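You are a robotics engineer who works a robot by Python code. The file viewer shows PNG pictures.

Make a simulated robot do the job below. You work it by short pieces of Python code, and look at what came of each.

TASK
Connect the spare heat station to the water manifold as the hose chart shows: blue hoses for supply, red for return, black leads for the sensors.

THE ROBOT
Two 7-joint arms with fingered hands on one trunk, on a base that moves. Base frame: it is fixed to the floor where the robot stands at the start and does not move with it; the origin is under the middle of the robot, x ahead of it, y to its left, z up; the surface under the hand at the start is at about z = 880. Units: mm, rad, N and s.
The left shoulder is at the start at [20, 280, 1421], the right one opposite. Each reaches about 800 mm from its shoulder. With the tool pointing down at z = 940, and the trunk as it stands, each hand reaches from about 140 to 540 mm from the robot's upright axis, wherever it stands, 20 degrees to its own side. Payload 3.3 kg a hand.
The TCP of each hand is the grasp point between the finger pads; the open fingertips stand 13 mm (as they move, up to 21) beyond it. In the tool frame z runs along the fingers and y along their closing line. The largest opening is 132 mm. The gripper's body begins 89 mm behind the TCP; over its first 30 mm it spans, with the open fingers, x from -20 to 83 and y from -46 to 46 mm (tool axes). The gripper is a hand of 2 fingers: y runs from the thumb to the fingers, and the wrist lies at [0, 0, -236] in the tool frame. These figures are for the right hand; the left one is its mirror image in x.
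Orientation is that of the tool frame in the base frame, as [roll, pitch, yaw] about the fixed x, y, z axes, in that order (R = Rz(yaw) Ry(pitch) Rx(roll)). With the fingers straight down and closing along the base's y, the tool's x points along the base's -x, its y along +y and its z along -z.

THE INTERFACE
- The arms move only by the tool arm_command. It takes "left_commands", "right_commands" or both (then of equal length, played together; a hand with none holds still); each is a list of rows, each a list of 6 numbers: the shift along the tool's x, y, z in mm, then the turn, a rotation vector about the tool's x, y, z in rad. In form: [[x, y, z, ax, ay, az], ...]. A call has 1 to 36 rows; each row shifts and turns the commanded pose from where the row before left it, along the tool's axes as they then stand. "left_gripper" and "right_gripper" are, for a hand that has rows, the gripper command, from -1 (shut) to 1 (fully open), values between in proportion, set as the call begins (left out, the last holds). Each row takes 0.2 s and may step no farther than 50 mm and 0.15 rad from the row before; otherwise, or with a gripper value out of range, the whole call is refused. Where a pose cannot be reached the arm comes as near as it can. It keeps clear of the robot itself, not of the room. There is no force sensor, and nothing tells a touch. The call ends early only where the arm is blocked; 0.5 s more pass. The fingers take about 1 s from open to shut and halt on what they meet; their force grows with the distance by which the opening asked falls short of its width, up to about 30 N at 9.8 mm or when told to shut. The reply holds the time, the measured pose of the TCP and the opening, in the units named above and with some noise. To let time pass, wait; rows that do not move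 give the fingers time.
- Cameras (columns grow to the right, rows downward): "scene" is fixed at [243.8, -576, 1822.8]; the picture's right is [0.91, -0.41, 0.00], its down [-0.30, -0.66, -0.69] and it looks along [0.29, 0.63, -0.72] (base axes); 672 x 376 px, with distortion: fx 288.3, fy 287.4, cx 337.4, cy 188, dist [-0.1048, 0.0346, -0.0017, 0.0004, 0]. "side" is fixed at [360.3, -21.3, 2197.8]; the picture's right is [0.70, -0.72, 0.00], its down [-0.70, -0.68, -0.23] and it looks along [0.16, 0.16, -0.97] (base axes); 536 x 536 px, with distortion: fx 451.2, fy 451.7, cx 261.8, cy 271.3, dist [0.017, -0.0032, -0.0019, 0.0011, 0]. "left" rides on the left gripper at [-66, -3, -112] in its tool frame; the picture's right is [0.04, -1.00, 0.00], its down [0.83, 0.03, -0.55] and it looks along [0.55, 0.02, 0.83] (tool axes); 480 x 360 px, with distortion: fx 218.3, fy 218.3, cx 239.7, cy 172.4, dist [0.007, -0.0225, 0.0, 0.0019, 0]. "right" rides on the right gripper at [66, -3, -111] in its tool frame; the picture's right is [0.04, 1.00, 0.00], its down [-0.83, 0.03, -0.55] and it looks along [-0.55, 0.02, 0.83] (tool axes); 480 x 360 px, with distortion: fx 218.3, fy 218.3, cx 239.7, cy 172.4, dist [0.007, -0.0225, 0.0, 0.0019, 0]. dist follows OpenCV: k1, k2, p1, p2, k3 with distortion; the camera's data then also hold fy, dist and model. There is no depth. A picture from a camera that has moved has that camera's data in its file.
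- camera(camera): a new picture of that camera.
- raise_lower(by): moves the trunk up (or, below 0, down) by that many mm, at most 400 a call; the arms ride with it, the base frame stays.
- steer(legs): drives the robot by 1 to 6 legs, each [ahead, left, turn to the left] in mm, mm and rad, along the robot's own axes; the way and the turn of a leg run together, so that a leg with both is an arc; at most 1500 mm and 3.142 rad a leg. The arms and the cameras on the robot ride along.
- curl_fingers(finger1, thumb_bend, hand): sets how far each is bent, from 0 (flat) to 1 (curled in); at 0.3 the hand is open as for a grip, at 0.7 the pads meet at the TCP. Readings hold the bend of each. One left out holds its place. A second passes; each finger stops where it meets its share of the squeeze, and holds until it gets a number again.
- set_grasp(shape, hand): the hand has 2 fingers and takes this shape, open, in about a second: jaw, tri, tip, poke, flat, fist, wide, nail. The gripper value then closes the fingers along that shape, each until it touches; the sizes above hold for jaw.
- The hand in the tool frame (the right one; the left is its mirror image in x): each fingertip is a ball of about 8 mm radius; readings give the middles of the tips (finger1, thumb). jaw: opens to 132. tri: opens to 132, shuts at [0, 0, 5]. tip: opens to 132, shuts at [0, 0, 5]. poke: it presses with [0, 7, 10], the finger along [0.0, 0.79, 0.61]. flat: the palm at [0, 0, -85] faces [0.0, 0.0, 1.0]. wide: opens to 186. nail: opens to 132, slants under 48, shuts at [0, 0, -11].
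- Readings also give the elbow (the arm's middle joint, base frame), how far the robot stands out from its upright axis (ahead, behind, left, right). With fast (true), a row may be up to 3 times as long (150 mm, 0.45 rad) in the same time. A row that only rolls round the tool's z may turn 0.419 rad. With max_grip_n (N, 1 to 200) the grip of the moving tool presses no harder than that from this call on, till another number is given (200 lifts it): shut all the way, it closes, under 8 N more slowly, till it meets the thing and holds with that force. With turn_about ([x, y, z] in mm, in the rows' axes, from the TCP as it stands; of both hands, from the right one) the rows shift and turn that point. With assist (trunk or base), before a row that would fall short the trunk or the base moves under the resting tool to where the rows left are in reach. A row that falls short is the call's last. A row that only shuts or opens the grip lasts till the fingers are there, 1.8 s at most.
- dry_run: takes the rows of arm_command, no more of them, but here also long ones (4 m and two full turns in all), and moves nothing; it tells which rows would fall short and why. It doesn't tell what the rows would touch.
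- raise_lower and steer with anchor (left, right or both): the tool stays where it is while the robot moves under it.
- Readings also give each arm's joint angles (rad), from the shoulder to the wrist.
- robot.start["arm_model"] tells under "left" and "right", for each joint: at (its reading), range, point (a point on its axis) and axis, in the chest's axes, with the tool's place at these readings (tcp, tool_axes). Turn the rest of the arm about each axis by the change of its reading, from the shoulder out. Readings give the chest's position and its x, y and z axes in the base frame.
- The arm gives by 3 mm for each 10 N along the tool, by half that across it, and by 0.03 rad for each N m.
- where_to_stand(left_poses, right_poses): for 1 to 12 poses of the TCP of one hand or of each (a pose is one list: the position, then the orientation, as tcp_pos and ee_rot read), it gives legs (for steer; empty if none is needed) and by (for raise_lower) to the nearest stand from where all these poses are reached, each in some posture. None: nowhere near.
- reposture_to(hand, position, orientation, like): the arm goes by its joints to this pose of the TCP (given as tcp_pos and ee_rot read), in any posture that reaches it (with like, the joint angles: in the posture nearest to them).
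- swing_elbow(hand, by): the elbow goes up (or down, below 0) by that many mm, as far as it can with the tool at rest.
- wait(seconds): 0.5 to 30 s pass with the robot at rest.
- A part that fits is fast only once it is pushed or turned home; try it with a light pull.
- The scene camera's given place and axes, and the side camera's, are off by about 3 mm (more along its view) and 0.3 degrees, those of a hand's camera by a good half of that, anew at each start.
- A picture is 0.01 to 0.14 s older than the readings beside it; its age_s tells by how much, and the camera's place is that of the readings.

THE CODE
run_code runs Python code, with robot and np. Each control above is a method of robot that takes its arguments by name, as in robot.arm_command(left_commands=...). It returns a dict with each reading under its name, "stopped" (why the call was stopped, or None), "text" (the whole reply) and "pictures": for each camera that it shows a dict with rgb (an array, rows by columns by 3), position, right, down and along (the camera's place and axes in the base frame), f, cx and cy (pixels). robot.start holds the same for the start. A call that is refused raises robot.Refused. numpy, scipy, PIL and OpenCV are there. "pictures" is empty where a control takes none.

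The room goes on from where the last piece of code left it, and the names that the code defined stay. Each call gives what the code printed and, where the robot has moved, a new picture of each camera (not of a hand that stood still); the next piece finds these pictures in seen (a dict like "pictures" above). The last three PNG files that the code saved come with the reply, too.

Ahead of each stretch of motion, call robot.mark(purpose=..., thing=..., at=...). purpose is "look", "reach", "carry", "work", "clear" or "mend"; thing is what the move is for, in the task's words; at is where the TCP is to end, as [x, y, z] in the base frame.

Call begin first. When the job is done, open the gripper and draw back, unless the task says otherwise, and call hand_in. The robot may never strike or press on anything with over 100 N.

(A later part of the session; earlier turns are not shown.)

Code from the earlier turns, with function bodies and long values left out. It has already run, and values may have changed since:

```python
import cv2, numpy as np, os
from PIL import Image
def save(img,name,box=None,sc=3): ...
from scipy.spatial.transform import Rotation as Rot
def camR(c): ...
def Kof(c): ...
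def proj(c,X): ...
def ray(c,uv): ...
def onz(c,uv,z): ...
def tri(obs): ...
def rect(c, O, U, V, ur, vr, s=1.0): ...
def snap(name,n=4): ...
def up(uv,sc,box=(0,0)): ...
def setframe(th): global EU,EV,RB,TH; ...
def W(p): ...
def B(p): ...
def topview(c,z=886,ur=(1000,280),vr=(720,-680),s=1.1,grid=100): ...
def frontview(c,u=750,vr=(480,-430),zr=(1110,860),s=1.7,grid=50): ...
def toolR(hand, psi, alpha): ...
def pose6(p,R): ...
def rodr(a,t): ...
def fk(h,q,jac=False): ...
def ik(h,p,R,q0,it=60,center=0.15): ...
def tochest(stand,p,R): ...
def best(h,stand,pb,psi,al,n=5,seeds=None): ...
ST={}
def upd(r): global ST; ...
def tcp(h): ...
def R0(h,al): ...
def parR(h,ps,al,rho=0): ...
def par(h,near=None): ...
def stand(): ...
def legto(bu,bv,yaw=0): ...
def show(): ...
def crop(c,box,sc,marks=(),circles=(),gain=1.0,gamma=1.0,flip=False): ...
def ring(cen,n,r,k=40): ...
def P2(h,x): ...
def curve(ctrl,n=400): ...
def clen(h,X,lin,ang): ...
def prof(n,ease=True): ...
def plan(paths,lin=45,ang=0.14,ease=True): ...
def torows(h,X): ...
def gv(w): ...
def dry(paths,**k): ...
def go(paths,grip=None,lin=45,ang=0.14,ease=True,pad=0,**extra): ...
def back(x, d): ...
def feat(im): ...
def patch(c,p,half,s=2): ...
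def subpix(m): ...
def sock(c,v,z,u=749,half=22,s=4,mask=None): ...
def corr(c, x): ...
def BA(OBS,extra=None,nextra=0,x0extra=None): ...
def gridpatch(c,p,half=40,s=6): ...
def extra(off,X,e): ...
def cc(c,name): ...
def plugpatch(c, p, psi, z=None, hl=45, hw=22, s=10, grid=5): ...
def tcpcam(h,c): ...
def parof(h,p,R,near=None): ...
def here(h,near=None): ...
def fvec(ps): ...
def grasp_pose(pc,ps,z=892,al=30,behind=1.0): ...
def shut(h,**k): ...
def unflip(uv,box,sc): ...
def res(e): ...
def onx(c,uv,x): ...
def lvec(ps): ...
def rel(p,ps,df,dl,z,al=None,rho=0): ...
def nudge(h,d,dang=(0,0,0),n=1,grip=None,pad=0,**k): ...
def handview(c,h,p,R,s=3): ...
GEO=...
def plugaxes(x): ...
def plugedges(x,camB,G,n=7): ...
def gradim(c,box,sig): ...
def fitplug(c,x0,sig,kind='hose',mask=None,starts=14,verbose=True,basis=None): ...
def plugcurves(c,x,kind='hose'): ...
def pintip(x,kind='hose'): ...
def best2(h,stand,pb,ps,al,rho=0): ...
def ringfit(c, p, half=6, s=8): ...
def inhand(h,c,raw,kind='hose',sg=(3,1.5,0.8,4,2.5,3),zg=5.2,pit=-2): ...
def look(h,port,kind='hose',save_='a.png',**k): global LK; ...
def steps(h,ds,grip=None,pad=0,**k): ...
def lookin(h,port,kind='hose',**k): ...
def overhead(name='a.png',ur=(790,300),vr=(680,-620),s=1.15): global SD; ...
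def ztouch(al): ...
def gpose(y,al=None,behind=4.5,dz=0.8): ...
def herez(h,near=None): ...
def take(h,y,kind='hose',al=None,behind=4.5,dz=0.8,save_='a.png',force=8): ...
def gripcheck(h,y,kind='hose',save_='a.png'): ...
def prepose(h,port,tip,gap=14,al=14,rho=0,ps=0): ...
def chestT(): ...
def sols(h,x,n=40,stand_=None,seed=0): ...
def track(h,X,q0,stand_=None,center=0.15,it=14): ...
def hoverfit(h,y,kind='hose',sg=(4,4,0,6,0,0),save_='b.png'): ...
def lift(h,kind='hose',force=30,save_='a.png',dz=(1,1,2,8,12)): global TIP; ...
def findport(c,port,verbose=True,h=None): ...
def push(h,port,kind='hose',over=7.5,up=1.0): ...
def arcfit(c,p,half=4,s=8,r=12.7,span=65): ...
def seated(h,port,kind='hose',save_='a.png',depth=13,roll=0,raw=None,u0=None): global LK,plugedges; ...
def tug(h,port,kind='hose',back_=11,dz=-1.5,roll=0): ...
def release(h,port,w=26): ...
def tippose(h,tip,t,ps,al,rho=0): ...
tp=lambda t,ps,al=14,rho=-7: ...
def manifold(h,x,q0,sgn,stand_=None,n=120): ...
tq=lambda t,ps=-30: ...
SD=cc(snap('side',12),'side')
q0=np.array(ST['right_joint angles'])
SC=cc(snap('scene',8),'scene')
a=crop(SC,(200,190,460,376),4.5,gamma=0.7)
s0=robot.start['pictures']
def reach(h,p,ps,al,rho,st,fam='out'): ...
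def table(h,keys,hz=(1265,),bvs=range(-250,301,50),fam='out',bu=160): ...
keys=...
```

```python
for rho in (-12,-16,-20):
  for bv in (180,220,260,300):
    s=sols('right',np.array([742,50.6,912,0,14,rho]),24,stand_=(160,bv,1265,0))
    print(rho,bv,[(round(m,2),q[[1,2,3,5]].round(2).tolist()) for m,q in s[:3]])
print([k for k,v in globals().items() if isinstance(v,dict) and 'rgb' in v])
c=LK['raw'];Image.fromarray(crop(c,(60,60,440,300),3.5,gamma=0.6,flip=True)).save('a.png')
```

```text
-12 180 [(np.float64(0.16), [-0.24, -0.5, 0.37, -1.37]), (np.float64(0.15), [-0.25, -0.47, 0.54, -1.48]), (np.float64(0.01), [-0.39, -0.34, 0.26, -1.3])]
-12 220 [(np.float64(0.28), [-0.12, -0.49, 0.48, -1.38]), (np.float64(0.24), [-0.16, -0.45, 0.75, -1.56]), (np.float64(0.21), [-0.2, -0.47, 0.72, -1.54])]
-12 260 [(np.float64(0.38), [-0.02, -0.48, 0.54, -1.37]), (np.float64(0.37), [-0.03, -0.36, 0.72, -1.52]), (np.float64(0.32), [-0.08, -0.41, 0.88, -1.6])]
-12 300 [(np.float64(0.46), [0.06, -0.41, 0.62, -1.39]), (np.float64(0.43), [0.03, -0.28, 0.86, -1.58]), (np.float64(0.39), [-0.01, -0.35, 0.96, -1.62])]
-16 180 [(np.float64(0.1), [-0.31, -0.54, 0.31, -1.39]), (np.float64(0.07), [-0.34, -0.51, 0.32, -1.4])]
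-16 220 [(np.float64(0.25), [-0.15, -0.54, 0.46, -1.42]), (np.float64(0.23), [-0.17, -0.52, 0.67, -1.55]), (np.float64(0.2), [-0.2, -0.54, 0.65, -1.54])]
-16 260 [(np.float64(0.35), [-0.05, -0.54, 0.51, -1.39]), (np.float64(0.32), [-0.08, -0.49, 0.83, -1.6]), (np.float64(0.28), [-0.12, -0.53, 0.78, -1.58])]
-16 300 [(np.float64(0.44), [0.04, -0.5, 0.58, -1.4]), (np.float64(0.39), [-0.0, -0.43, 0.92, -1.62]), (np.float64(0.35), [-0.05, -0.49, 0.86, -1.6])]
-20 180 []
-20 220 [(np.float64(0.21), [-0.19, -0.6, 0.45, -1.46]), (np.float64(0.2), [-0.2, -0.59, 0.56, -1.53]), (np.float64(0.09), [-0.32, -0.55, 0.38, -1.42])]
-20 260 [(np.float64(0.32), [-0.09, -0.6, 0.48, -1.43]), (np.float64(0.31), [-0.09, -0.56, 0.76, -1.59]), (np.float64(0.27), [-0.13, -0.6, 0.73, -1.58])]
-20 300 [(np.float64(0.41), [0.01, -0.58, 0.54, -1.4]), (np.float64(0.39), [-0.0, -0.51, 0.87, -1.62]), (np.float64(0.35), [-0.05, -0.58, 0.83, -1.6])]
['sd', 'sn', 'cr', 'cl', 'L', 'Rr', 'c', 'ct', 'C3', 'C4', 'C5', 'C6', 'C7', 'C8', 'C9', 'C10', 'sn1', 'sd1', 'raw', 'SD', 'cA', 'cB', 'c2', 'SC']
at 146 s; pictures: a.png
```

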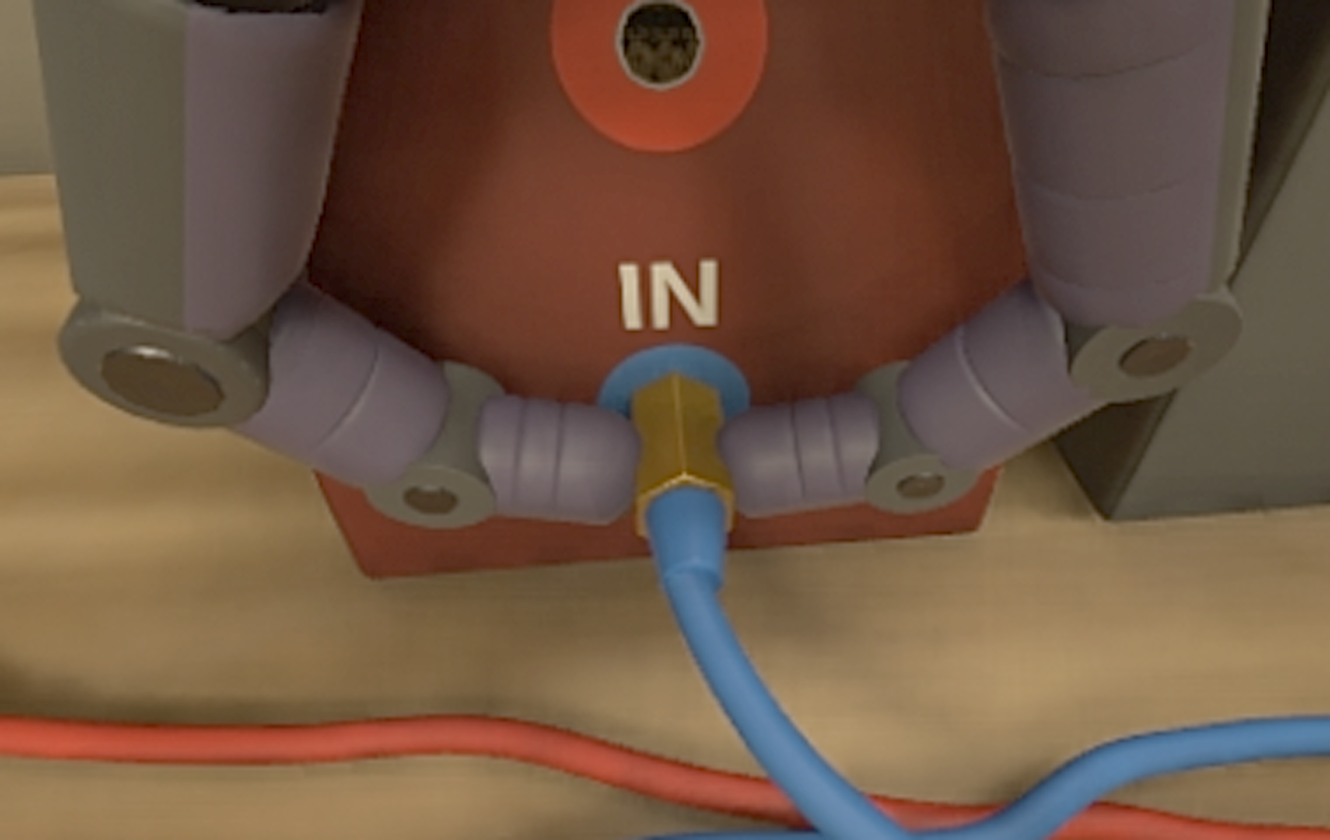

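```python
def sweep(h,q0,q1,n=21):
    cp,cR=chestT();out=[]
    for t in np.linspace(0,1,n):
        p,R,pts=fk(h,q0+(q1-q0)*t);P=cp+cR@p;Rt=cR@R
        hp=np.array([P+Rt@np.array(o) for o in([0,70,0],[0,-70,0],[0,0,0],[0,70,-40],[0,-70,-40])]);hb=B(hp)
        out.append(np.r_[B(P),hb[:,0].max(),hb[:,2].min()])
    return np.array(out)
qL=np.array(ST['left_joint angles'])
for tgt in ([540,200,1250,-70,10,0],[480,200,1250,-60,10,0],[480,250,1230,-40,20,0],[520,300,1250,-60,10,0]):
    s=sols('left',np.array(tgt,float),30)
    s=[a for a in s if a[1][2]<-1.0][:2]
    for m,q in s:
        o=sweep('left',qL,q);print(tgt,round(m,2),q);print(o[::3].round(0))
```

```text
[540, 200, 1250, -70, 10, 0] 0.14 [ 2.07  1.   -2.    1.85 -1.33  0.32 -0.37]
[[ 610.  145.  980.  680.  980.]
 [ 749.  147. 1120.  812. 1090.]
 [ 809.  112. 1250.  860. 1202.]
 [ 806.   74. 1323.  851. 1270.]
 [ 766.   69. 1333.  816. 1284.]
 [ 703.  105. 1305.  763. 1269.]
 [ 614.  165. 1269.  681. 1253.]]
[480, 200, 1250, -60, 10, 0] 0.07 [ 2.11  1.18 -1.92  2.18 -1.4   0.26 -0.03]
[[ 610.  145.  980.  680.  980.]
 [ 757.  165. 1140.  818. 1107.]
 [ 812.  135. 1290.  859. 1238.]
 [ 798.   96. 1369.  839. 1312.]
 [ 747.   88. 1372.  793. 1320.]
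 [ 671.  123. 1330.  728. 1291.]
 [ 566.  175. 1278.  630. 1261.]]
[480, 250, 1230, -40, 20, 0] 0.09 [ 1.45  1.51 -1.26  2.2  -1.38  0.11  0.02]
[[ 610.  145.  980.  680.  980.]
 [ 724.  216. 1100.  785. 1071.]
 [ 777.  239. 1222.  826. 1176.]
 [ 777.  232. 1301.  818. 1250.]
 [ 737.  224. 1323.  780. 1275.]
 [ 664.  230. 1300.  714. 1264.]
 [ 562.  245. 1257.  613. 1241.]]
[520, 300, 1250, -60, 10, 0] 0.0 [ 2.14  1.22 -2.04  1.71 -1.46  0.29 -0.56]
[[ 610.  145.  980.  680.  980.]
 [ 745.  168. 1118.  809. 1088.]
 [ 803.  162. 1242.  856. 1196.]
 [ 803.  160. 1312.  851. 1261.]
 [ 766.  187. 1327.  818. 1280.]
 [ 697.  239. 1307.  757. 1272.]
 [ 598.  287. 1273.  662. 1257.]]
at 146 s; pictures: none, as the robot has not moved
```

```python
x=par('left');q=qL.copy()
for hz in (1479,1430,1380,1330,1300,1275):
    P,R=tochest((159,-150,hz,0),*P2('left',x));q,e,mg=ik('left',P,R,q,20);print(hz,round(e,1),round(mg,2),q,B(W([168,-150,hz]))[2]+fk('left',q)[2][3][2])
keys={'K1n rev':([505,-108,877],80,0,0),'K1f rev':([572,-118,877],80,0,0),'put1 rev':([385,-75,880],135,0,0),'put2 rev':([432,-22,880],135,0,0),'B2i':([667,-349,880],-108,8,0),'B2i lift':([690,-340,945],-40,8,0),'B2o':([615,-352,880],-92,8,0)}
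table('right',keys,(1275,1300),range(-20,101,20))
```

```text
1479 0.0 0.36 [ 0.64  0.18  0.16  0.79 -1.11 -1.36 -2.18] 1268.798151823836
1430 0.0 0.07 [ 0.69  0.06  0.51  0.9  -1.39 -1.71 -2.08] 1224.3095241201675
1380 11.7 0.0 [ 0.68 -0.15  0.72  1.26 -1.07 -2.01 -2.53] 1170.387734178144
1330 83.3 0.0 [ 0.7  -0.2   0.63  1.46 -0.75 -2.01 -2.78] 1126.1556940900693
1300 125.5 0.0 [ 0.72 -0.19  0.56  1.53 -0.58 -2.01 -2.89] 1101.9001896229827
1275 164.3 0.0 [ 0.76 -0.18  0.5   1.58 -0.48 -2.01 -2.95] 1084.4177857594825
chest 1275       -20     0    20    40    60    80   100
K1n rev        0.29  0.29  0.30  0.29  0.29  0.29  0.28
K1f rev        0.26  0.27  0.27  0.28  0.28  0.28  0.27
put1 rev       0.26  0.30  0.30  0.30  0.30  0.26  0.22
put2 rev       0.15  0.22  0.28  0.30  0.30  0.30  0.30
B2i            0.23  0.21  0.17  0.11  0.04     -     -
B2i lift       0.18  0.18  0.18  0.18  0.18  0.18  0.19
B2o            0.15  0.15  0.15  0.16  0.16  0.17  0.17
chest 1300       -20     0    20    40    60    80   100
K1n rev        0.28  0.29  0.29  0.29  0.29  0.29  0.29
K1f rev        0.26  0.26  0.27  0.27  0.28  0.28  0.28
put1 rev       0.27  0.28  0.28  0.29  0.28  0.28  0.27
put2 rev       0.16  0.22  0.28  0.28  0.29  0.29  0.29
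B2i            0.08  0.07  0.03     -     -     -     -
B2i lift       0.20  0.20  0.20  0.20  0.20  0.21  0.23
B2o            0.16  0.16  0.17  0.18  0.18  0.19  0.20
at 146 s; pictures: none, as the robot has not moved
```

```python
x0=par('left')
for x1 in ([530,190,1020,-70,15,10],[500,190,1000,-70,10,10],[520,230,1030,-60,20,10]):
    X=plan({'left':[x0,x1]})['left'];tr=track('left',X,qL);q1=tr[-1][2];print(x1,'err',round(tr[-1][0],1),q1)
    for tgt in ([520,230,1250,-60,10,0],):
        s=sols('left',np.array(tgt,float),40);s=[a for a in s if a[1][2]<-1.0][:2]
        for m,q in s:
            o=sweep('left',q1,q);print('  ',tgt,round(m,2),q);print(o[::3].round(0))
    dry({'left':[x0,x1]})
```

```text
[530, 190, 1020, -70, 15, 10] err 0.0 [ 0.45 -0.33  1.18  1.72 -1.17 -1.82 -2.76]
   [520, 230, 1250, -60, 10, 0] 0.08 [ 2.1   1.13 -1.98  1.93 -1.39  0.28 -0.25]
[[ 530.  190. 1020.  595. 1008.]
 [ 733.  202. 1262.  776. 1209.]
 [ 781.  105. 1479.  798. 1412.]
 [ 748.   -9. 1549.  756. 1480.]
 [ 715.  -39. 1487.  736. 1422.]
 [ 682.   42. 1381.  729. 1332.]
 [ 604.  168. 1293.  669. 1270.]]
4 rows: every row is in reach
left fingertips at the last pose, as now bent (base frame): [[393.0, 327.0, 1006.0], [477.0, 397.0, 1025.0]]
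[500, 190, 1000, -70, 10, 10] err 0.0 [ 0.26 -0.32  1.01  1.79 -1.16 -1.73 -2.65]
   [520, 230, 1250, -60, 10, 0] 0.08 [ 2.1   1.13 -1.98  1.93 -1.39  0.28 -0.25]
[[ 500.  190. 1000.  565.  988.]
 [ 714.  164. 1221.  759. 1170.]
 [ 766.   55. 1416.  789. 1350.]
 [ 734.  -44. 1474.  750. 1406.]
 [ 700.  -52. 1421.  727. 1359.]
 [ 666.   41. 1340.  717. 1295.]
 [ 594.  169. 1279.  661. 1259.]]
4 rows: every row is in reach
left fingertips at the last pose, as now bent (base frame): [[365.0, 317.0, 986.0], [449.0, 387.0, 1005.0]]
[520, 230, 1030, -60, 20, 10] err 0.0 [ 0.6  -0.3   1.49  1.75 -1.16 -1.87 -2.89]
   [520, 230, 1250, -60, 10, 0] 0.08 [ 2.1   1.13 -1.98  1.93 -1.39  0.28 -0.25]
[[ 520.  230. 1030.  580. 1018.]
 [ 722.  289. 1298.  756. 1244.]
 [ 770.  197. 1556.  775. 1488.]
 [ 738.   50. 1648.  742. 1576.]
 [ 712.  -22. 1574.  721. 1506.]
 [ 690.   36. 1434.  730. 1379.]
 [ 612.  164. 1310.  676. 1284.]]
5 rows: every row is in reach
left fingertips at the last pose, as now bent (base frame): [[377.0, 355.0, 1016.0], [448.0, 438.0, 1036.0]]
at 146 s; pictures: scene, side
```

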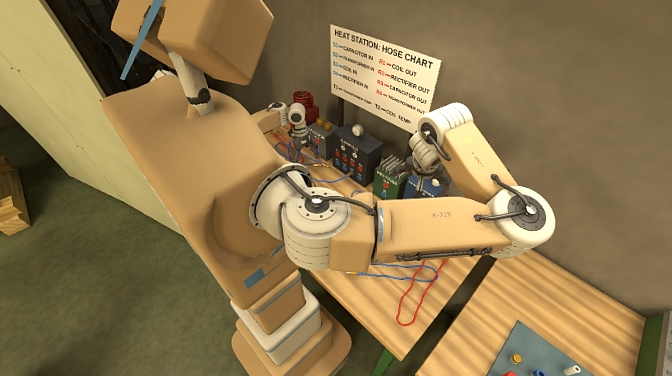

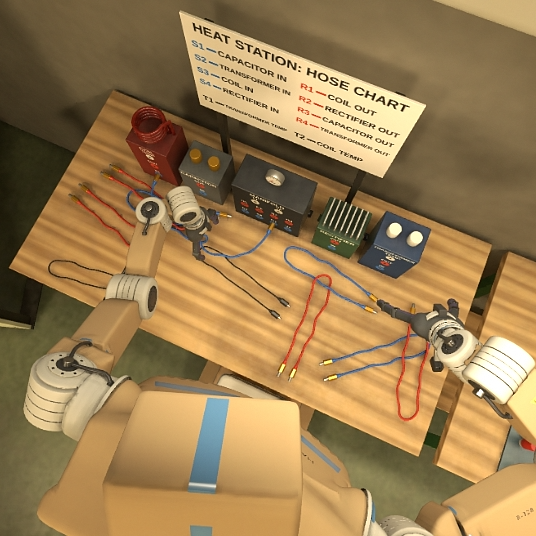

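```python
rs=np.random.RandomState(0);res_=[];cp,cR=chestT()
for i in range(260):
    tgt=np.array([rs.uniform(380,600),rs.uniform(150,420),rs.uniform(990,1060),rs.uniform(-90,-20),rs.uniform(0,20),rs.uniform(-10,15)])
    p,R=P2('left',tgt);q0=np.array([rs.uniform(.5,1.3),rs.uniform(.4,1.1),rs.uniform(-1.6,-.6),1.2,-1.1,-.4,-1.0])
    q,e,mg=ik('left',cR.T@(p-cp),cR.T@R,q0,25,0)
    if e>2 or mg<0.08 or q[2]>-0.7: continue
    o=sweep('left',qL,q,13);res_.append((o[:,3].max(),o[:,4].min(),tgt,q,mg,o[:,2].max()))
res_.sort(key=lambda a:a[0]);print(len(res_))
for r in res_[:8]: print(round(r[0]),round(r[1]),round(r[5]),r[2].round(0),r[3],round(r[4],2))
```

```text
182
683 964 1031 [ 437.  355. 1022.  -50.   19.   14.] [-0.17  1.58 -0.76  1.83 -0.23 -0.15 -0.82] 0.68
686 977 1046 [ 394.  215. 1020.  -53.   15.   14.] [-0.12  1.37 -0.78  2.25 -0.43 -0.74 -0.77] 0.26
690 969 1020 [ 447.  419. 1015.  -57.    8.   14.] [ 0.07  1.48 -0.75  1.61 -0.61 -0.15 -1.01] 0.86
691 980 1069 [ 389.  220. 1042.  -46.   15.    9.] [-0.06  1.43 -0.71  2.31 -0.65 -0.68 -0.44] 0.21
699 980 1076 [ 385.  266. 1036.  -30.   10.   14.] [ 0.16  1.37 -0.87  2.28 -0.93 -0.86 -0.  ] 0.23
700 980 1051 [ 416.  322. 1024.  -21.    1.   10.] [ 0.3   1.24 -0.7   1.92 -1.3  -0.6   0.09] 0.16
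704 973 1024 [ 381.  333. 1009.  -39.   19.   -4.] [ 0.07  1.59 -1.03  1.79 -0.37  0.07 -0.54] 0.73
708 980 1070 [ 423.  244. 1025.  -46.   15.   12.] [ 0.15  1.38 -0.9   2.16 -0.63 -0.65 -0.51] 0.35
at 146 s; pictures: none, as the robot has not moved
```

```python
s0=robot.start['pictures'];c0=cc(s0['scene'],'scene')
im=topview(c0,0,(1200,-900),(2200,-900),0.45,grid=200);Image.fromarray(np.clip(255*(im/255.)**0.7,0,255).astype(np.uint8)).save('a.png')
im=topview(SD,0,(1200,-500),(1600,-900),0.5,grid=200);Image.fromarray(np.clip(255*(im/255.)**0.7,0,255).astype(np.uint8)).save('b.png')
tgt=np.array([440,300,1030,-50,16,12.]);p,R=P2('left',tgt)
qT,e,mg=ik('left',cR.T@(p-cp),cR.T@R,[0.05,1.45,-0.85,2.0,-0.5,-0.45,-0.6],25,0);print(qT,e,mg);print(sweep('left',qL,qT,11).round(0))
q=qT.copy()
for hz in (1430,1380,1330,1275):
    P,R_=tochest((159,-150,hz,0),p,R);q,e,mg=ik('left',P,R_,q,20);print(hz,round(e,1),round(mg,2),q,fk('left',q)[2][3].round(0))
```

```text
[ 0.08  1.5  -0.83  1.99 -0.52 -0.36 -0.7 ] 0.00014465932180354654 0.5190247952320863
[[ 610.  145.  980.  680.  980.]
 [ 627.  218.  988.  694.  979.]
 [ 639.  278. 1005.  701.  986.]
 [ 647.  322. 1025.  703.  997.]
 [ 649.  348. 1044.  700. 1009.]
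 [ 644.  359. 1057.  692. 1017.]
 [ 629.  357. 1061.  676. 1020.]
 [ 603.  347. 1057.  650. 1018.]
 [ 562.  332. 1047.  611. 1013.]
 [ 507.  316. 1037.  559. 1011.]
 [ 440.  300. 1030.  492. 1015.]]
1430 0.0 0.38 [ 0.12  1.64 -0.79  2.14 -0.6  -0.33 -0.56] [ 35. 570.   4.]
1380 0.0 0.27 [ 0.18  1.77 -0.73  2.25 -0.67 -0.25 -0.44] [ 28. 567.  45.]
1330 0.0 0.19 [ 0.26  1.91 -0.66  2.33 -0.74 -0.13 -0.33] [ 17. 559.  84.]
1275 0.0 0.14 [ 0.34  2.03 -0.55  2.37 -0.82  0.04 -0.23] [ -2. 545. 119.]
at 146 s; pictures: a.png, b.png
```

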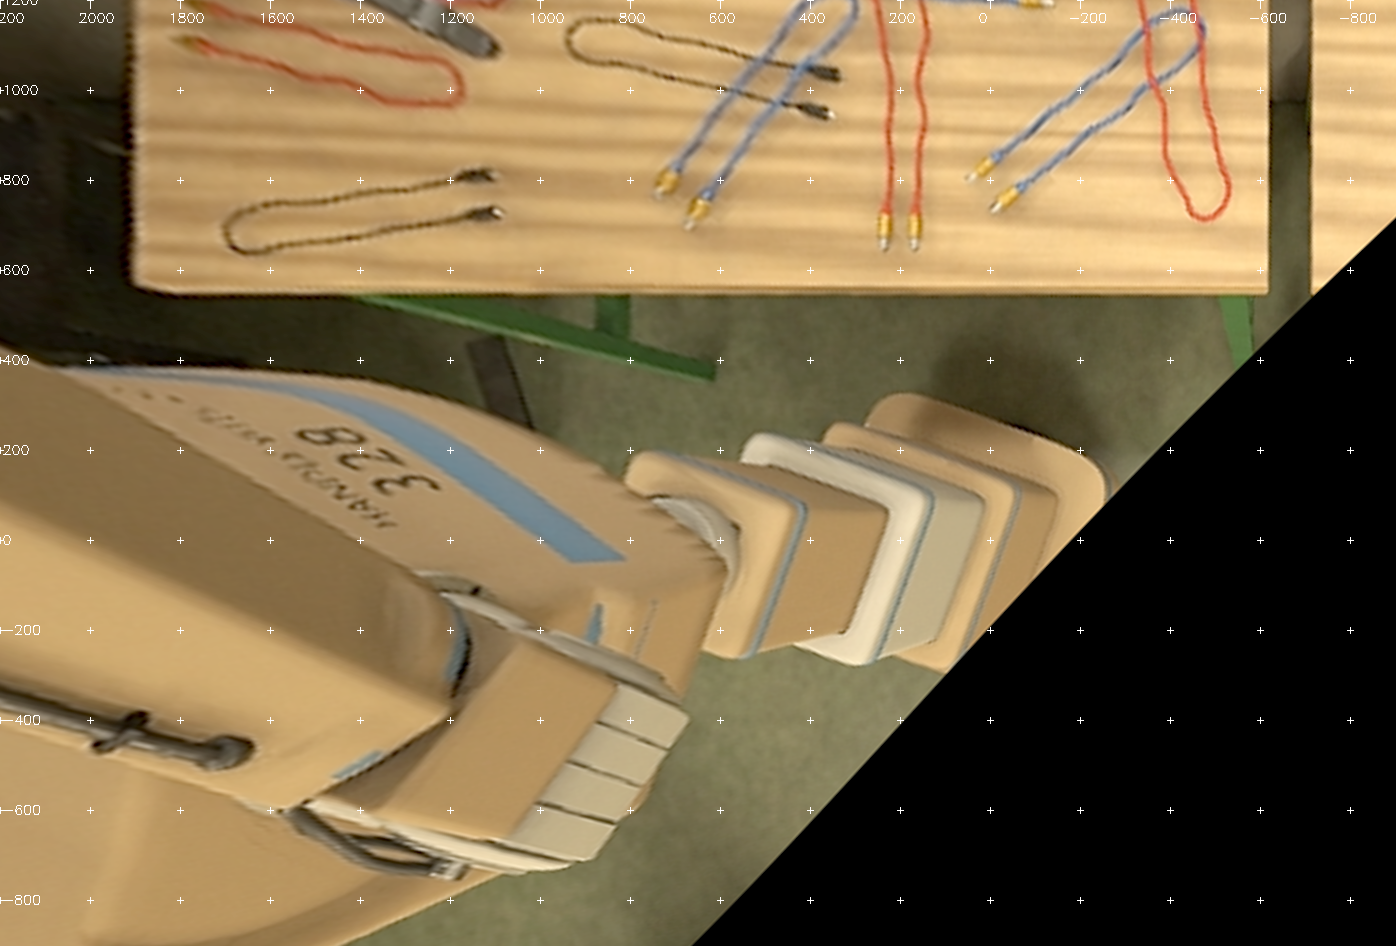

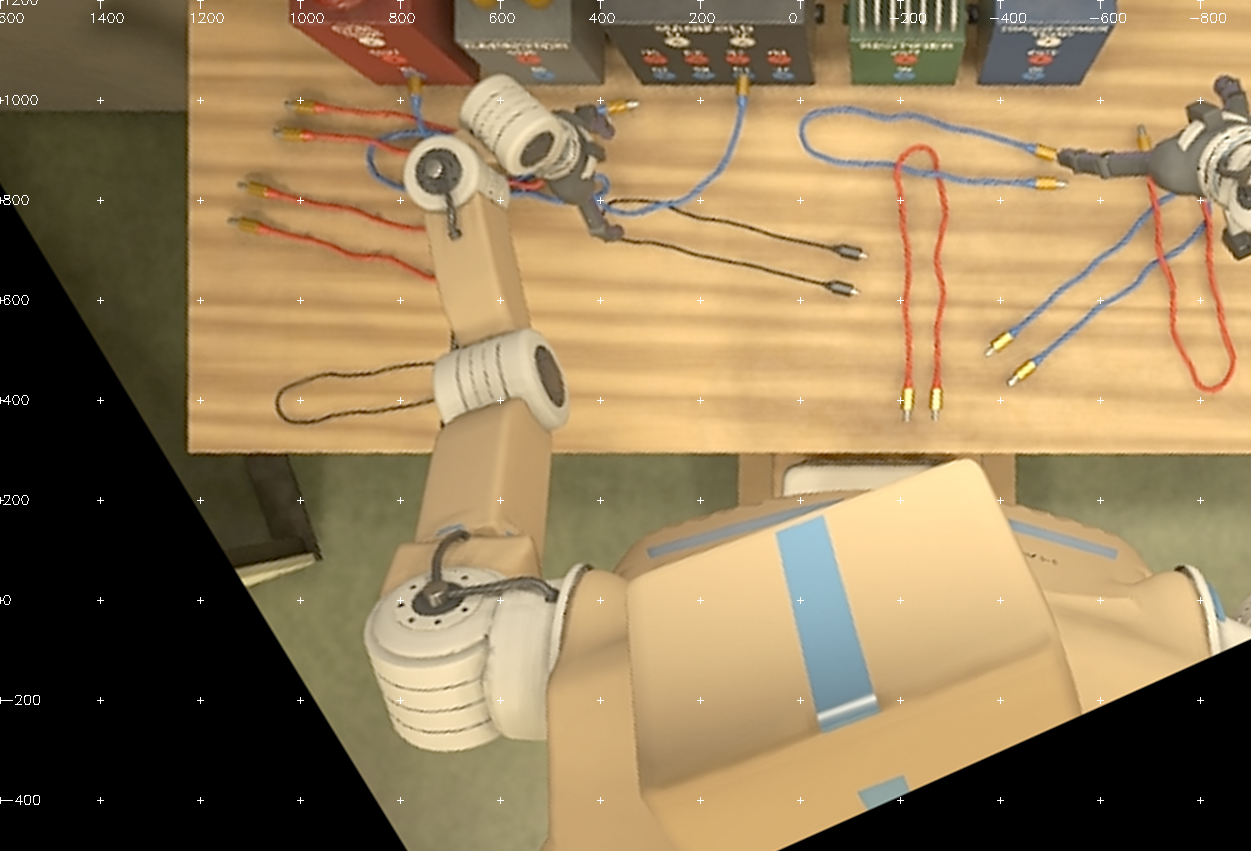

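```python
tgt=np.array([450,250,1030,-50,15,12.]);p,R=P2('left',tgt)
qT,e,mg=ik('left',cR.T@(p-cp),cR.T@R,[0.2,1.3,-0.9,2.0,-0.6,-0.6,-0.55],25,0);o=sweep('left',qL,qT,13);print(qT,e,mg,o[:,3].max(),o[:,4].min())
assert e<1 and o[:,3].max()<722
robot.mark(purpose='clear',thing='blue hose S3 - COIL IN',at=p.tolist())
upd(robot.reposture_to(hand='left',position=p.tolist(),orientation=Rot.from_matrix(R).as_euler('xyz').tolist(),like=qT.tolist()))
show()
robot.mark(purpose='reach',thing='black lead that lies where the hoses will rest',at=W([505,-108,880]).tolist())
upd(robot.raise_lower(by=1275-ST['chest position'][2],anchor='left'))
show()
```

```text
[ 0.25  1.36 -0.88  2.08 -0.72 -0.55 -0.57] 0.00020147804793972475 0.43622456062723813 719.8225480399341 979.69236934809
t 148.6 stand [ 159.16 -150.25   -0.33] chest [205.3, -83.9, 1480.8]
left [ 449.39  250.31 1029.8   -50.34   14.87   11.78] w 93.3 q [ 0.19  1.35 -0.81  2.1  -0.75 -0.56 -0.56] tips [[0.0, 55.6, 5.2], [0.5, -55.5, 5.0]]
right [ 599.64 -379.38 1251.5    24.55   29.97   -0.03] w 132.1 q [ 1.5   0.83 -1.26  2.12 -1.46 -0.3   0.81] tips [[-0.3, 73.7, 4.9], [0.1, -73.9, 4.9]]
t 151.9 stand [ 159.16 -150.25   -0.33] chest [206.6, -83.2, 1313.3]
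left [ 450.48  251.83 1030.6   -50.24   14.94   11.89] w 93.3 q [ 0.61  1.55 -0.52  2.48 -1.38 -0.17 -0.  ] tips [[0.0, 55.6, 5.2], [0.5, -55.5, 5.0]]
right [ 598.6  -380.49 1084.2    24.55   29.97   -0.03] w 132.1 q [ 1.5   0.83 -1.25  2.13 -1.46 -0.3   0.81] tips [[-0.3, 73.7, 4.9], [0.1, -73.9, 4.9]]
at 152 s; pictures: scene, right, left, side
```

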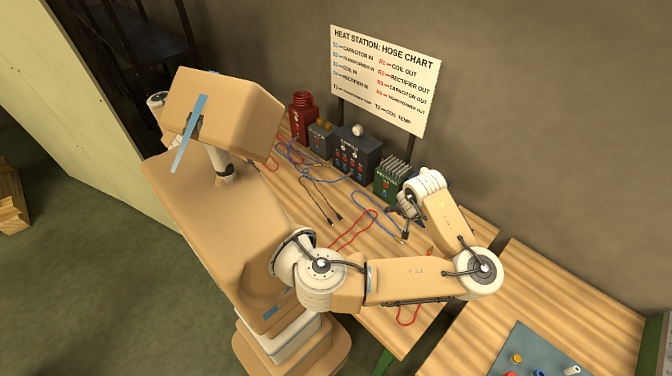

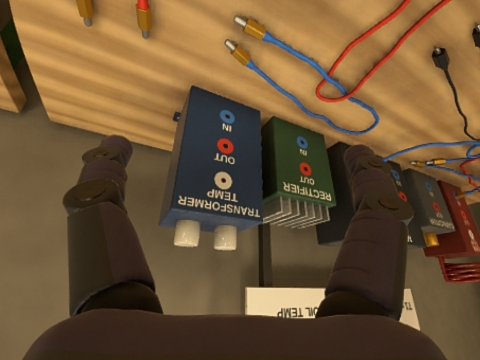

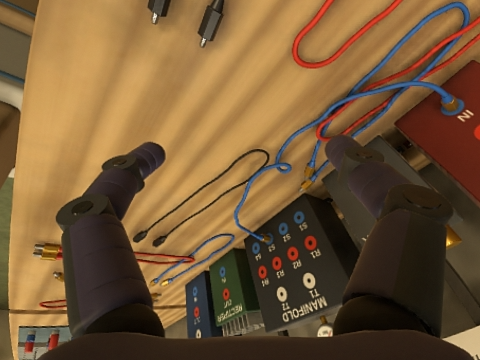

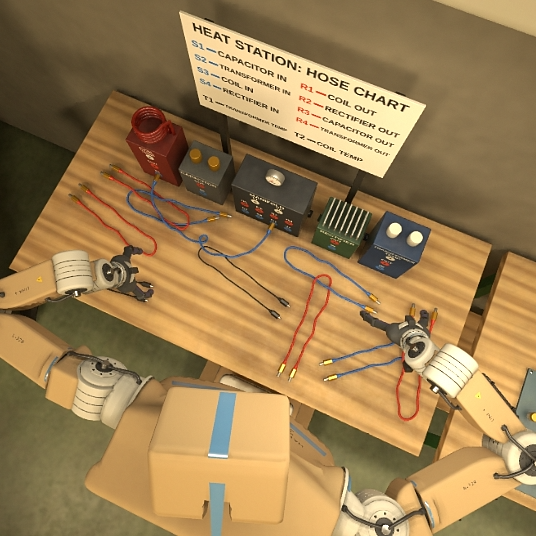

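```python
print(ST['text'][:300])
overhead('a.png',(790,300),(680,-20),2.1);SDL=SD
upd(robot.raise_lower(by=1275-ST['chest position'][2]))
upd(robot.set_grasp(shape='nail',hand='right'))
upd(robot.steer(legs=[legto(159,20)]))
show();CURH='right'
overhead('b.png',(790,300),(200,-450),2.1)
```

```text
t: 151.9
left_tcp_pos: [336.5, 391.3, 1030.6]
left_ee_rot: [-2.927, -0.255, -0.581]
left_grip_width: 93.3
left_shape: nail
left_bend: [0.41, 0.42]
left_fingertips: [[0.0, 55.6, 5.2], [0.5, -55.5, 5.0]]
left_joint angles: [0.606, 1.546, -0.524, 2.475, -1.377, -0.169, -0.002]
left_elbow: [60.7, 469.9,
t 155.9 stand [161.8   26.62  -0.28] chest [145.9, 82.4, 1272.9]
left [447.81 428.72 990.9  -49.94  15.    11.89] w 93.3 q [ 0.56  1.54 -0.47  2.48 -1.39 -0.16  0.01] tips [[0.0, 55.6, 5.2], [0.5, -55.5, 5.0]]
right [ 600.83 -202.41 1046.     24.75   29.97   -0.18] w 132.1 q [ 1.51  0.83 -1.26  2.13 -1.46 -0.3   0.81] tips [[-0.3, 73.7, 4.9], [0.1, -73.9, 4.9]]
at 156 s; pictures: scene, right, left, side, a.png, b.png
```

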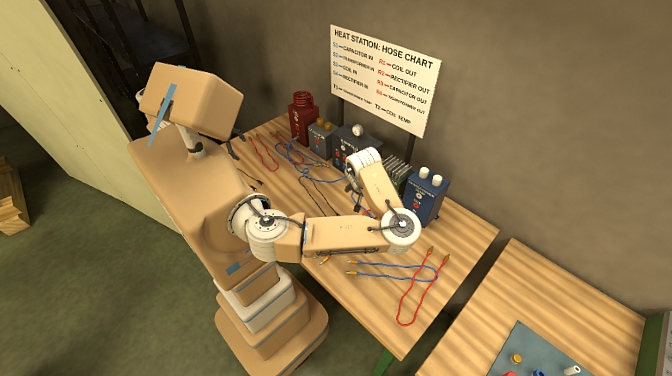

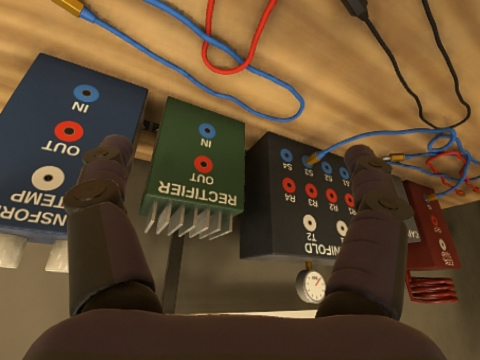

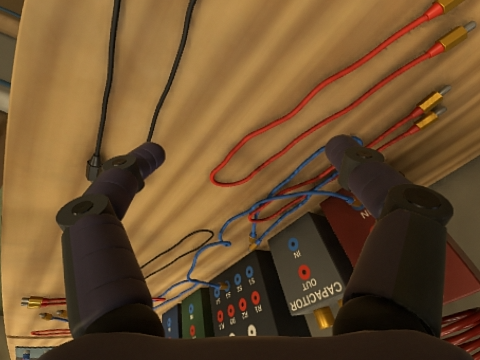

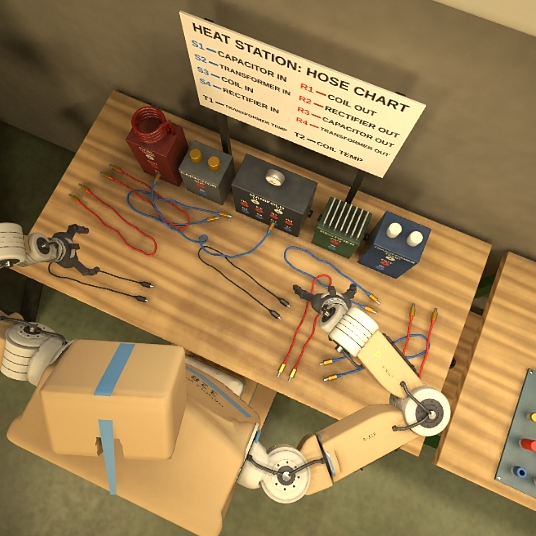

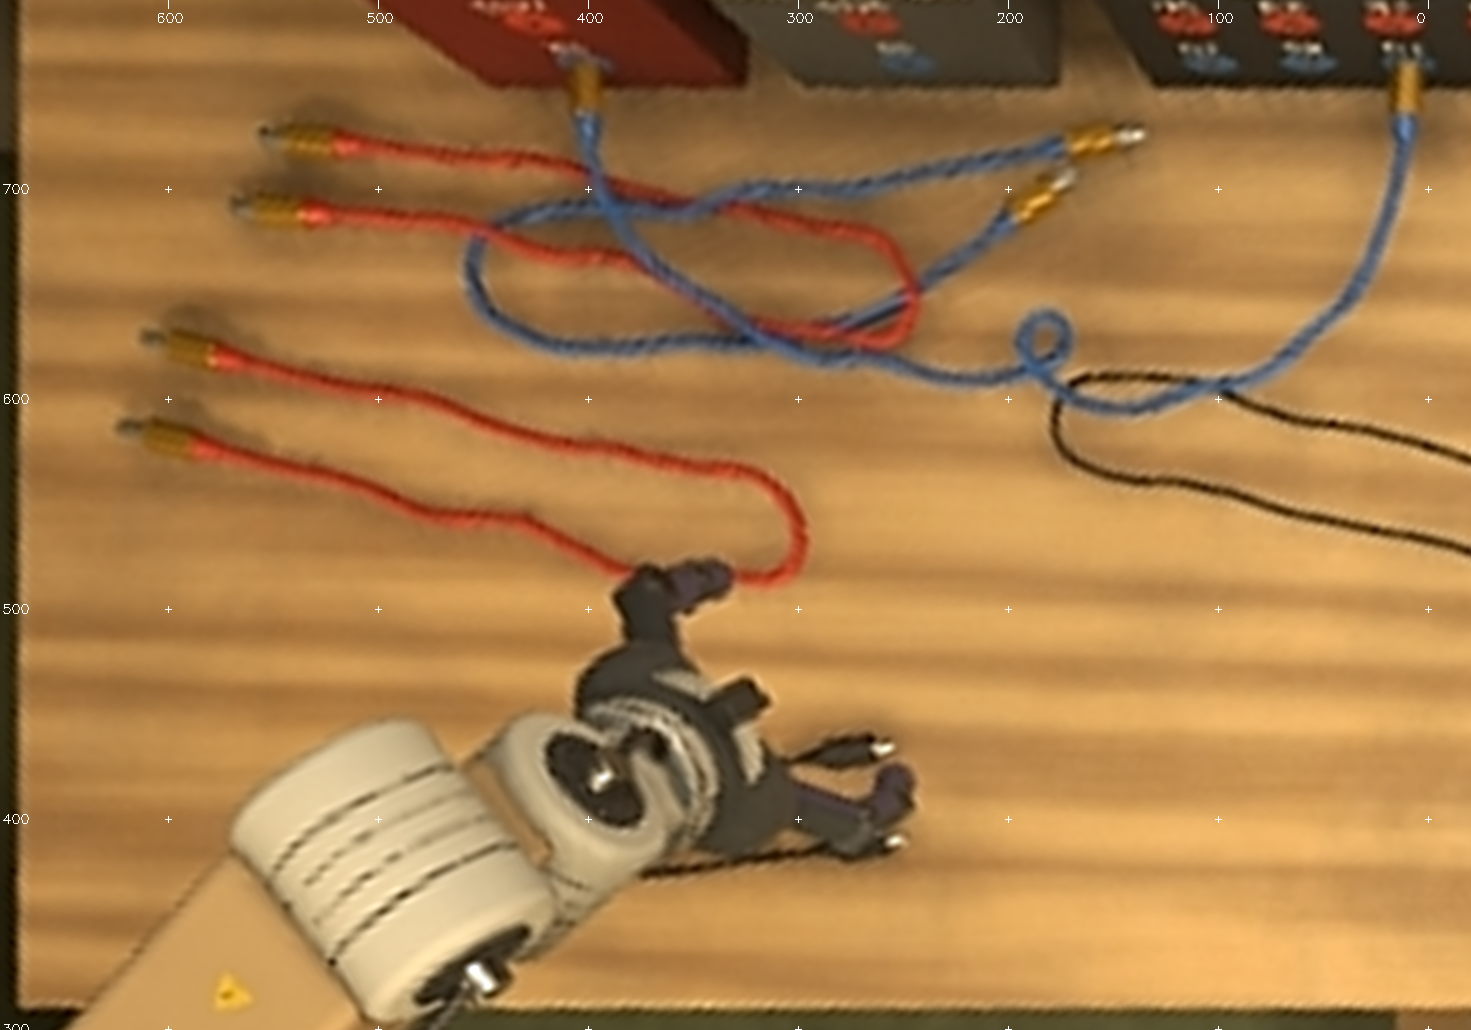

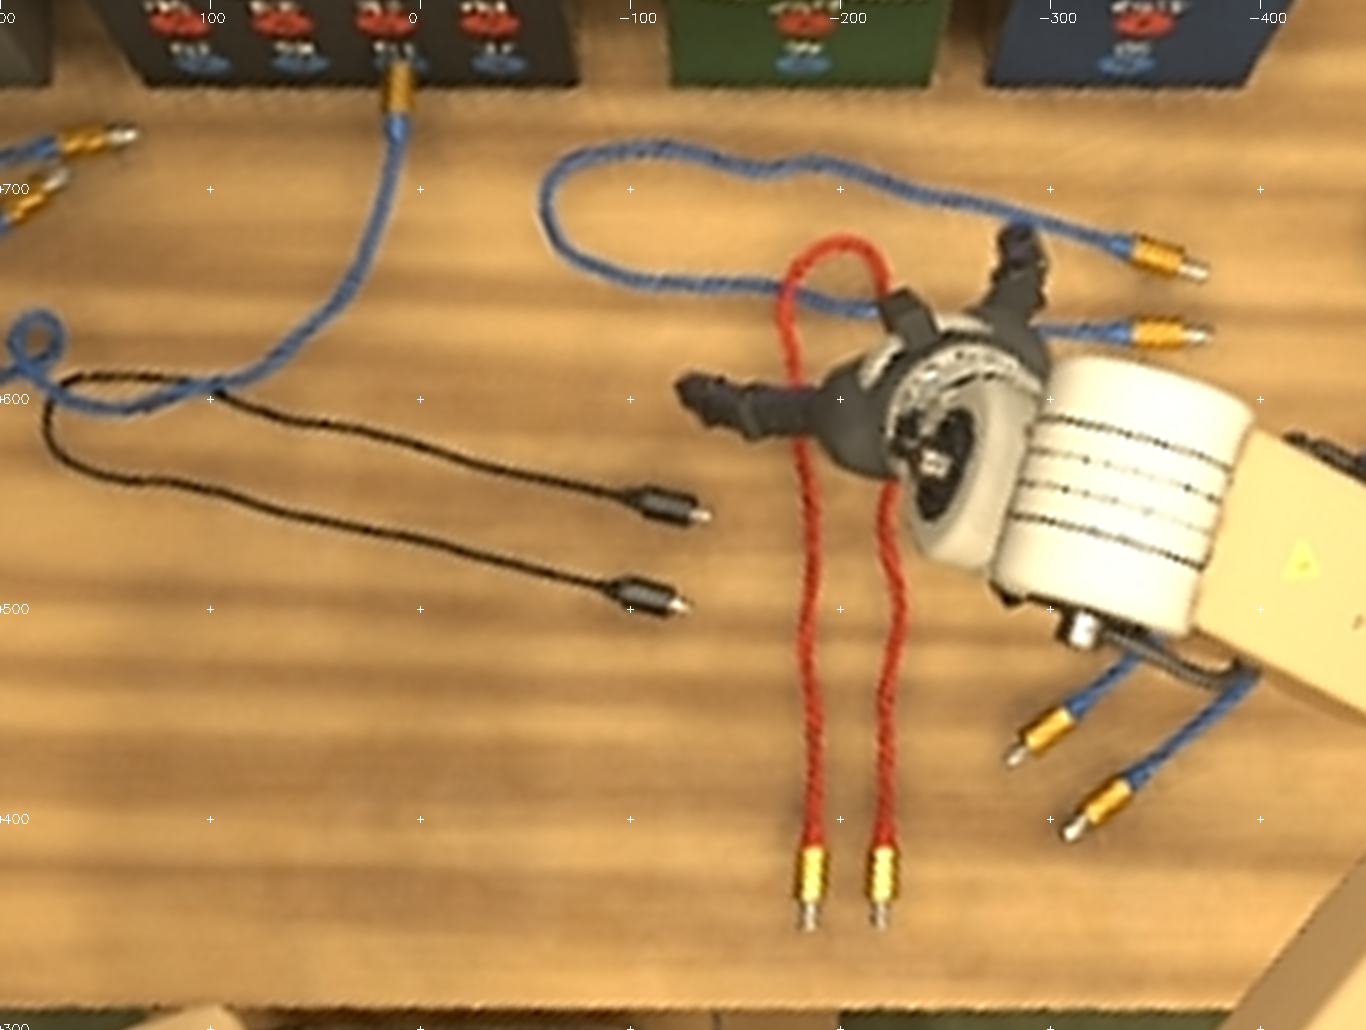

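```python
def part(h,y,off,hps=None,w=84,al=8,behind=3,via=(),zt=897.3,lin=45,dry_=False):
    # steep finger comes down beside the plug (TCP off to the left by off), then slides to the middle, pushing the neighbour aside
    hps=y[3] if hps is None else hps;a=np.radians(al)
    g=rel(y[:2],hps,12*np.sin(a)-behind,0,zt,al);g0=g.copy();g0[:3]+=off*lvec(hps)-17*np.sin(a)*fvec(hps);g1=g0.copy();g1[:3]-=off*lvec(hps)
    x0=here(h,(via[0] if len(via) else g0)[3]);path=[x0]+list(via)+[g0+[0,0,60,0,0,0],g0+[0,0,22,0,0,0],g0]
    if dry_: return dry({h:path},lin=lin)
    robot.mark(purpose='reach',thing=THING,at=W(g[:3]).tolist())
    go({h:path},grip={h:gv(w)},lin=lin);return g1
def slide(h,g1): go({h:[herez(h,g1[3]),g1]},lin=14)
def down(h,y,hps=None,al=8,behind=3,dz=2,w=26,force=10,lat=0):
    hps=y[3] if hps is None else hps;g=rel(y[:2],hps,12*np.sin(np.radians(al))-behind,lat,ztouch(al)+dz,al);x=herez(h,hps);d=g-x
    X=np.array([x+d*f for f in(0,0,.04,.3,.68,.92,1)]);upd(robot.arm_command(**{h+'_commands':torows(h,X),h+'_gripper':gv(w)}))
    print('down',herez(h,hps),'err',herez(h,hps)-g)
    if force: shut(h,max_grip_n=force)
THING='black lead that lies where the hoses will rest'
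yN=np.array([506,-107,887,-102,0,0.]);yF=np.array([549,-117,887,-102,0,0.])
part('right',yN,28.5,hps=78,al=0,behind=0,dry_=True)
g1=part('right',yN,28.5,hps=78,al=0,behind=0)
c=cc(snap('right',4),'right');Image.fromarray(crop(c,(90,60,390,290),4,[W(yN[:3]),W(yF[:3])],gamma=0.65,flip=True)).save('a.png');show()
```

```text
10 rows: every row is in reach
right fingertips at the last pose, as now bent (base frame): [[411.0, 55.0, 891.0], [558.0, 76.0, 891.0]]
right 10 rows -> [ 478.56 -106.76  895.2    78.25    0.06    0.03] err [ 0.43 -5.69 -2.1   0.25  0.06  0.03] w 82.7 q [ 1.64  0.22 -1.96  1.9  -1.2  -0.07  0.29]
t 158.9 stand [161.85  26.17  -0.28] chest [146.9, 81.1, 1270.4]
left [447.02 427.73 992.6  -50.02  14.88  11.89] w 93.3 q [ 0.58  1.54 -0.46  2.49 -1.41 -0.15  0.02] tips [[0.0, 55.6, 5.2], [0.5, -55.5, 5.0]]
right [ 478.56 -106.76  895.2    78.25    0.06    0.03] w 82.7 q [ 1.64  0.22 -1.96  1.9  -1.2  -0.07  0.29] tips [[0.1, 50.2, 5.9], [0.4, -49.9, 4.3]]
at 159 s; pictures: scene, right, side, a.png
```

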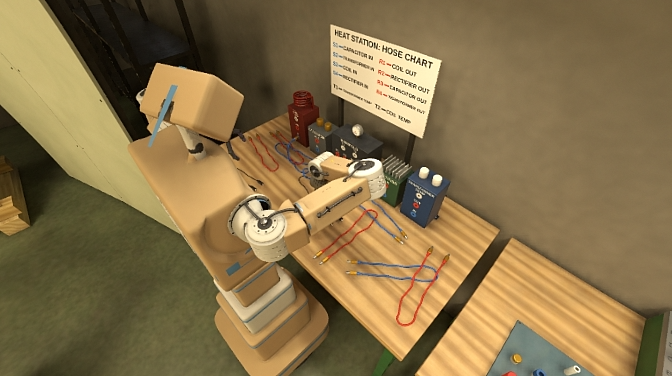

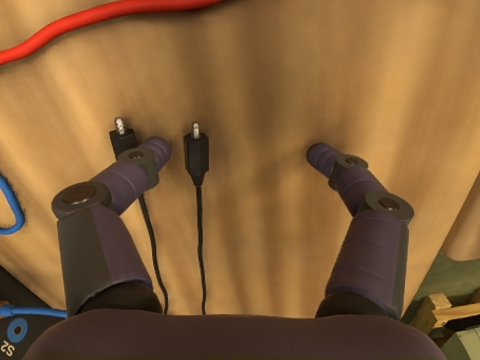

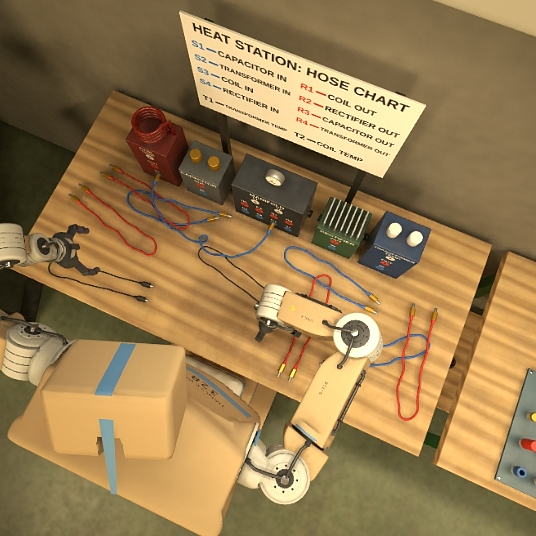

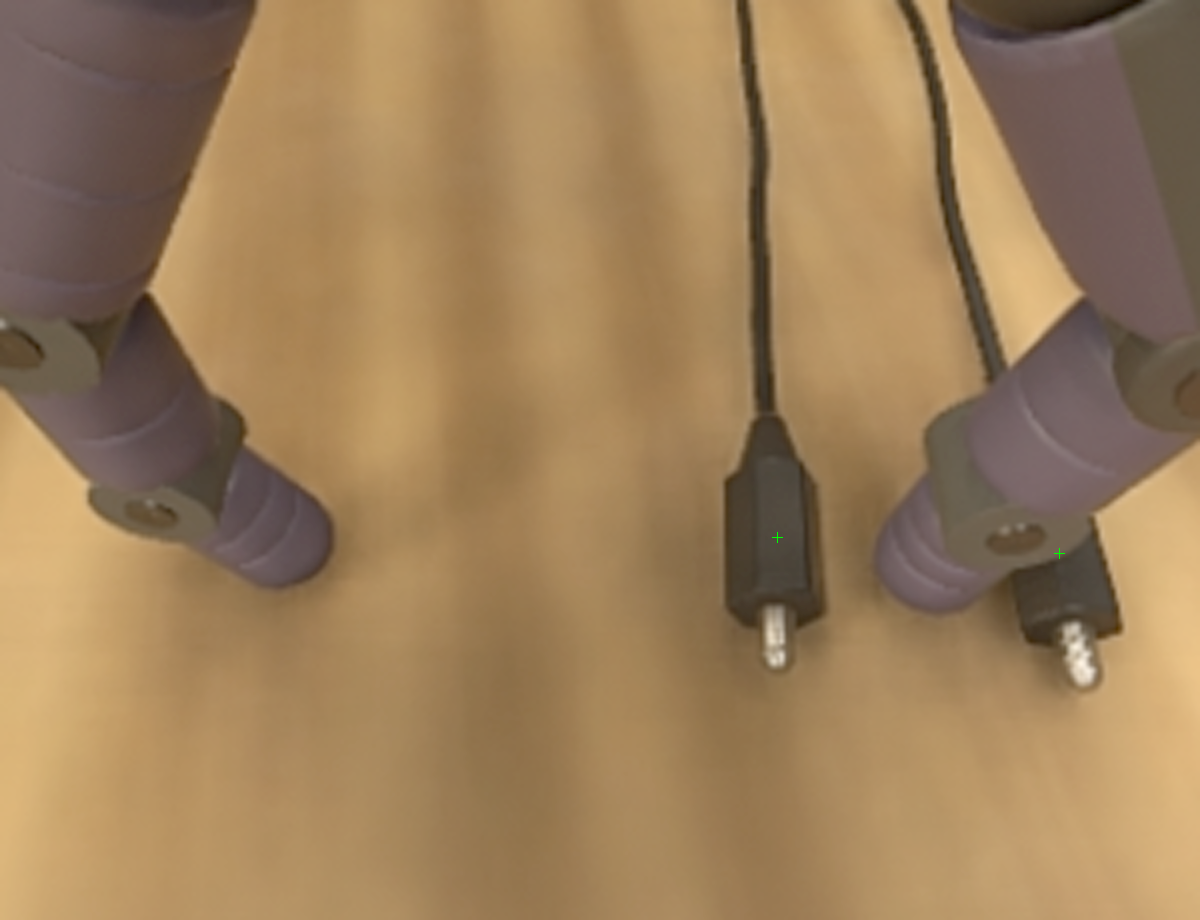

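```python
cK=c
Image.fromarray(np.hstack([np.clip(255*(plugpatch(cK,[506,-107,887],-102,hl=35,hw=15,s=14)/255.)**0.6,0,255).astype(np.uint8)])).save('b.png')
GEO['sens']={'Lb':24,'Rh':7.5,'Lp':12,'rp':2.4,'ch':0.9,'Lc':12,'r0':5,'r1':2.2}
y=fitplug(cK,yN,(3,3,0,5,0,10),'sens')
u,v=proj(cK,W(y[:3])).astype(int);Image.fromarray(crop(cK,(u-30,v-45,u+30,v+45),11,[],plugcurves(cK,y,'sens'),gamma=0.6,flip=True)).save('c.png')
slide('right',g1)
down('right',y,hps=78,al=0,behind=0,dz=2,force=10)
c=cc(snap('right',4),'right');Image.fromarray(crop(c,(90,60,390,290),4,gamma=0.65,flip=True)).save('a.png');print(herez('right'))
```

```text
fit [ 505.35 -107.52  887.   -102.75    0.     -2.01] score -0.608 next [ 0.01  0.01  0.   -0.03  0.    0.13] -0.608
right 3 rows -> [ 505.78 -108.31  896.3    77.79   -0.29    0.09] err [-0.22 -1.31 -1.   -0.21 -0.29  0.09] w 82.7 q [ 1.65  0.21 -1.98  1.78 -1.17 -0.02  0.2 ]
down [ 504.26 -108.91  879.12   77.69    0.3     0.01] err [-1.09 -1.39  1.12 -0.31  0.3   0.01]
shut w 11.7 [[0.1, 11.6, -12.0], [0.1, -15.0, -11.4]] t 164.1
[ 504.48 -108.87  879.6    77.68    0.35   -0.04]
at 164 s; pictures: scene, right, side, b.png, c.png, a.png
```

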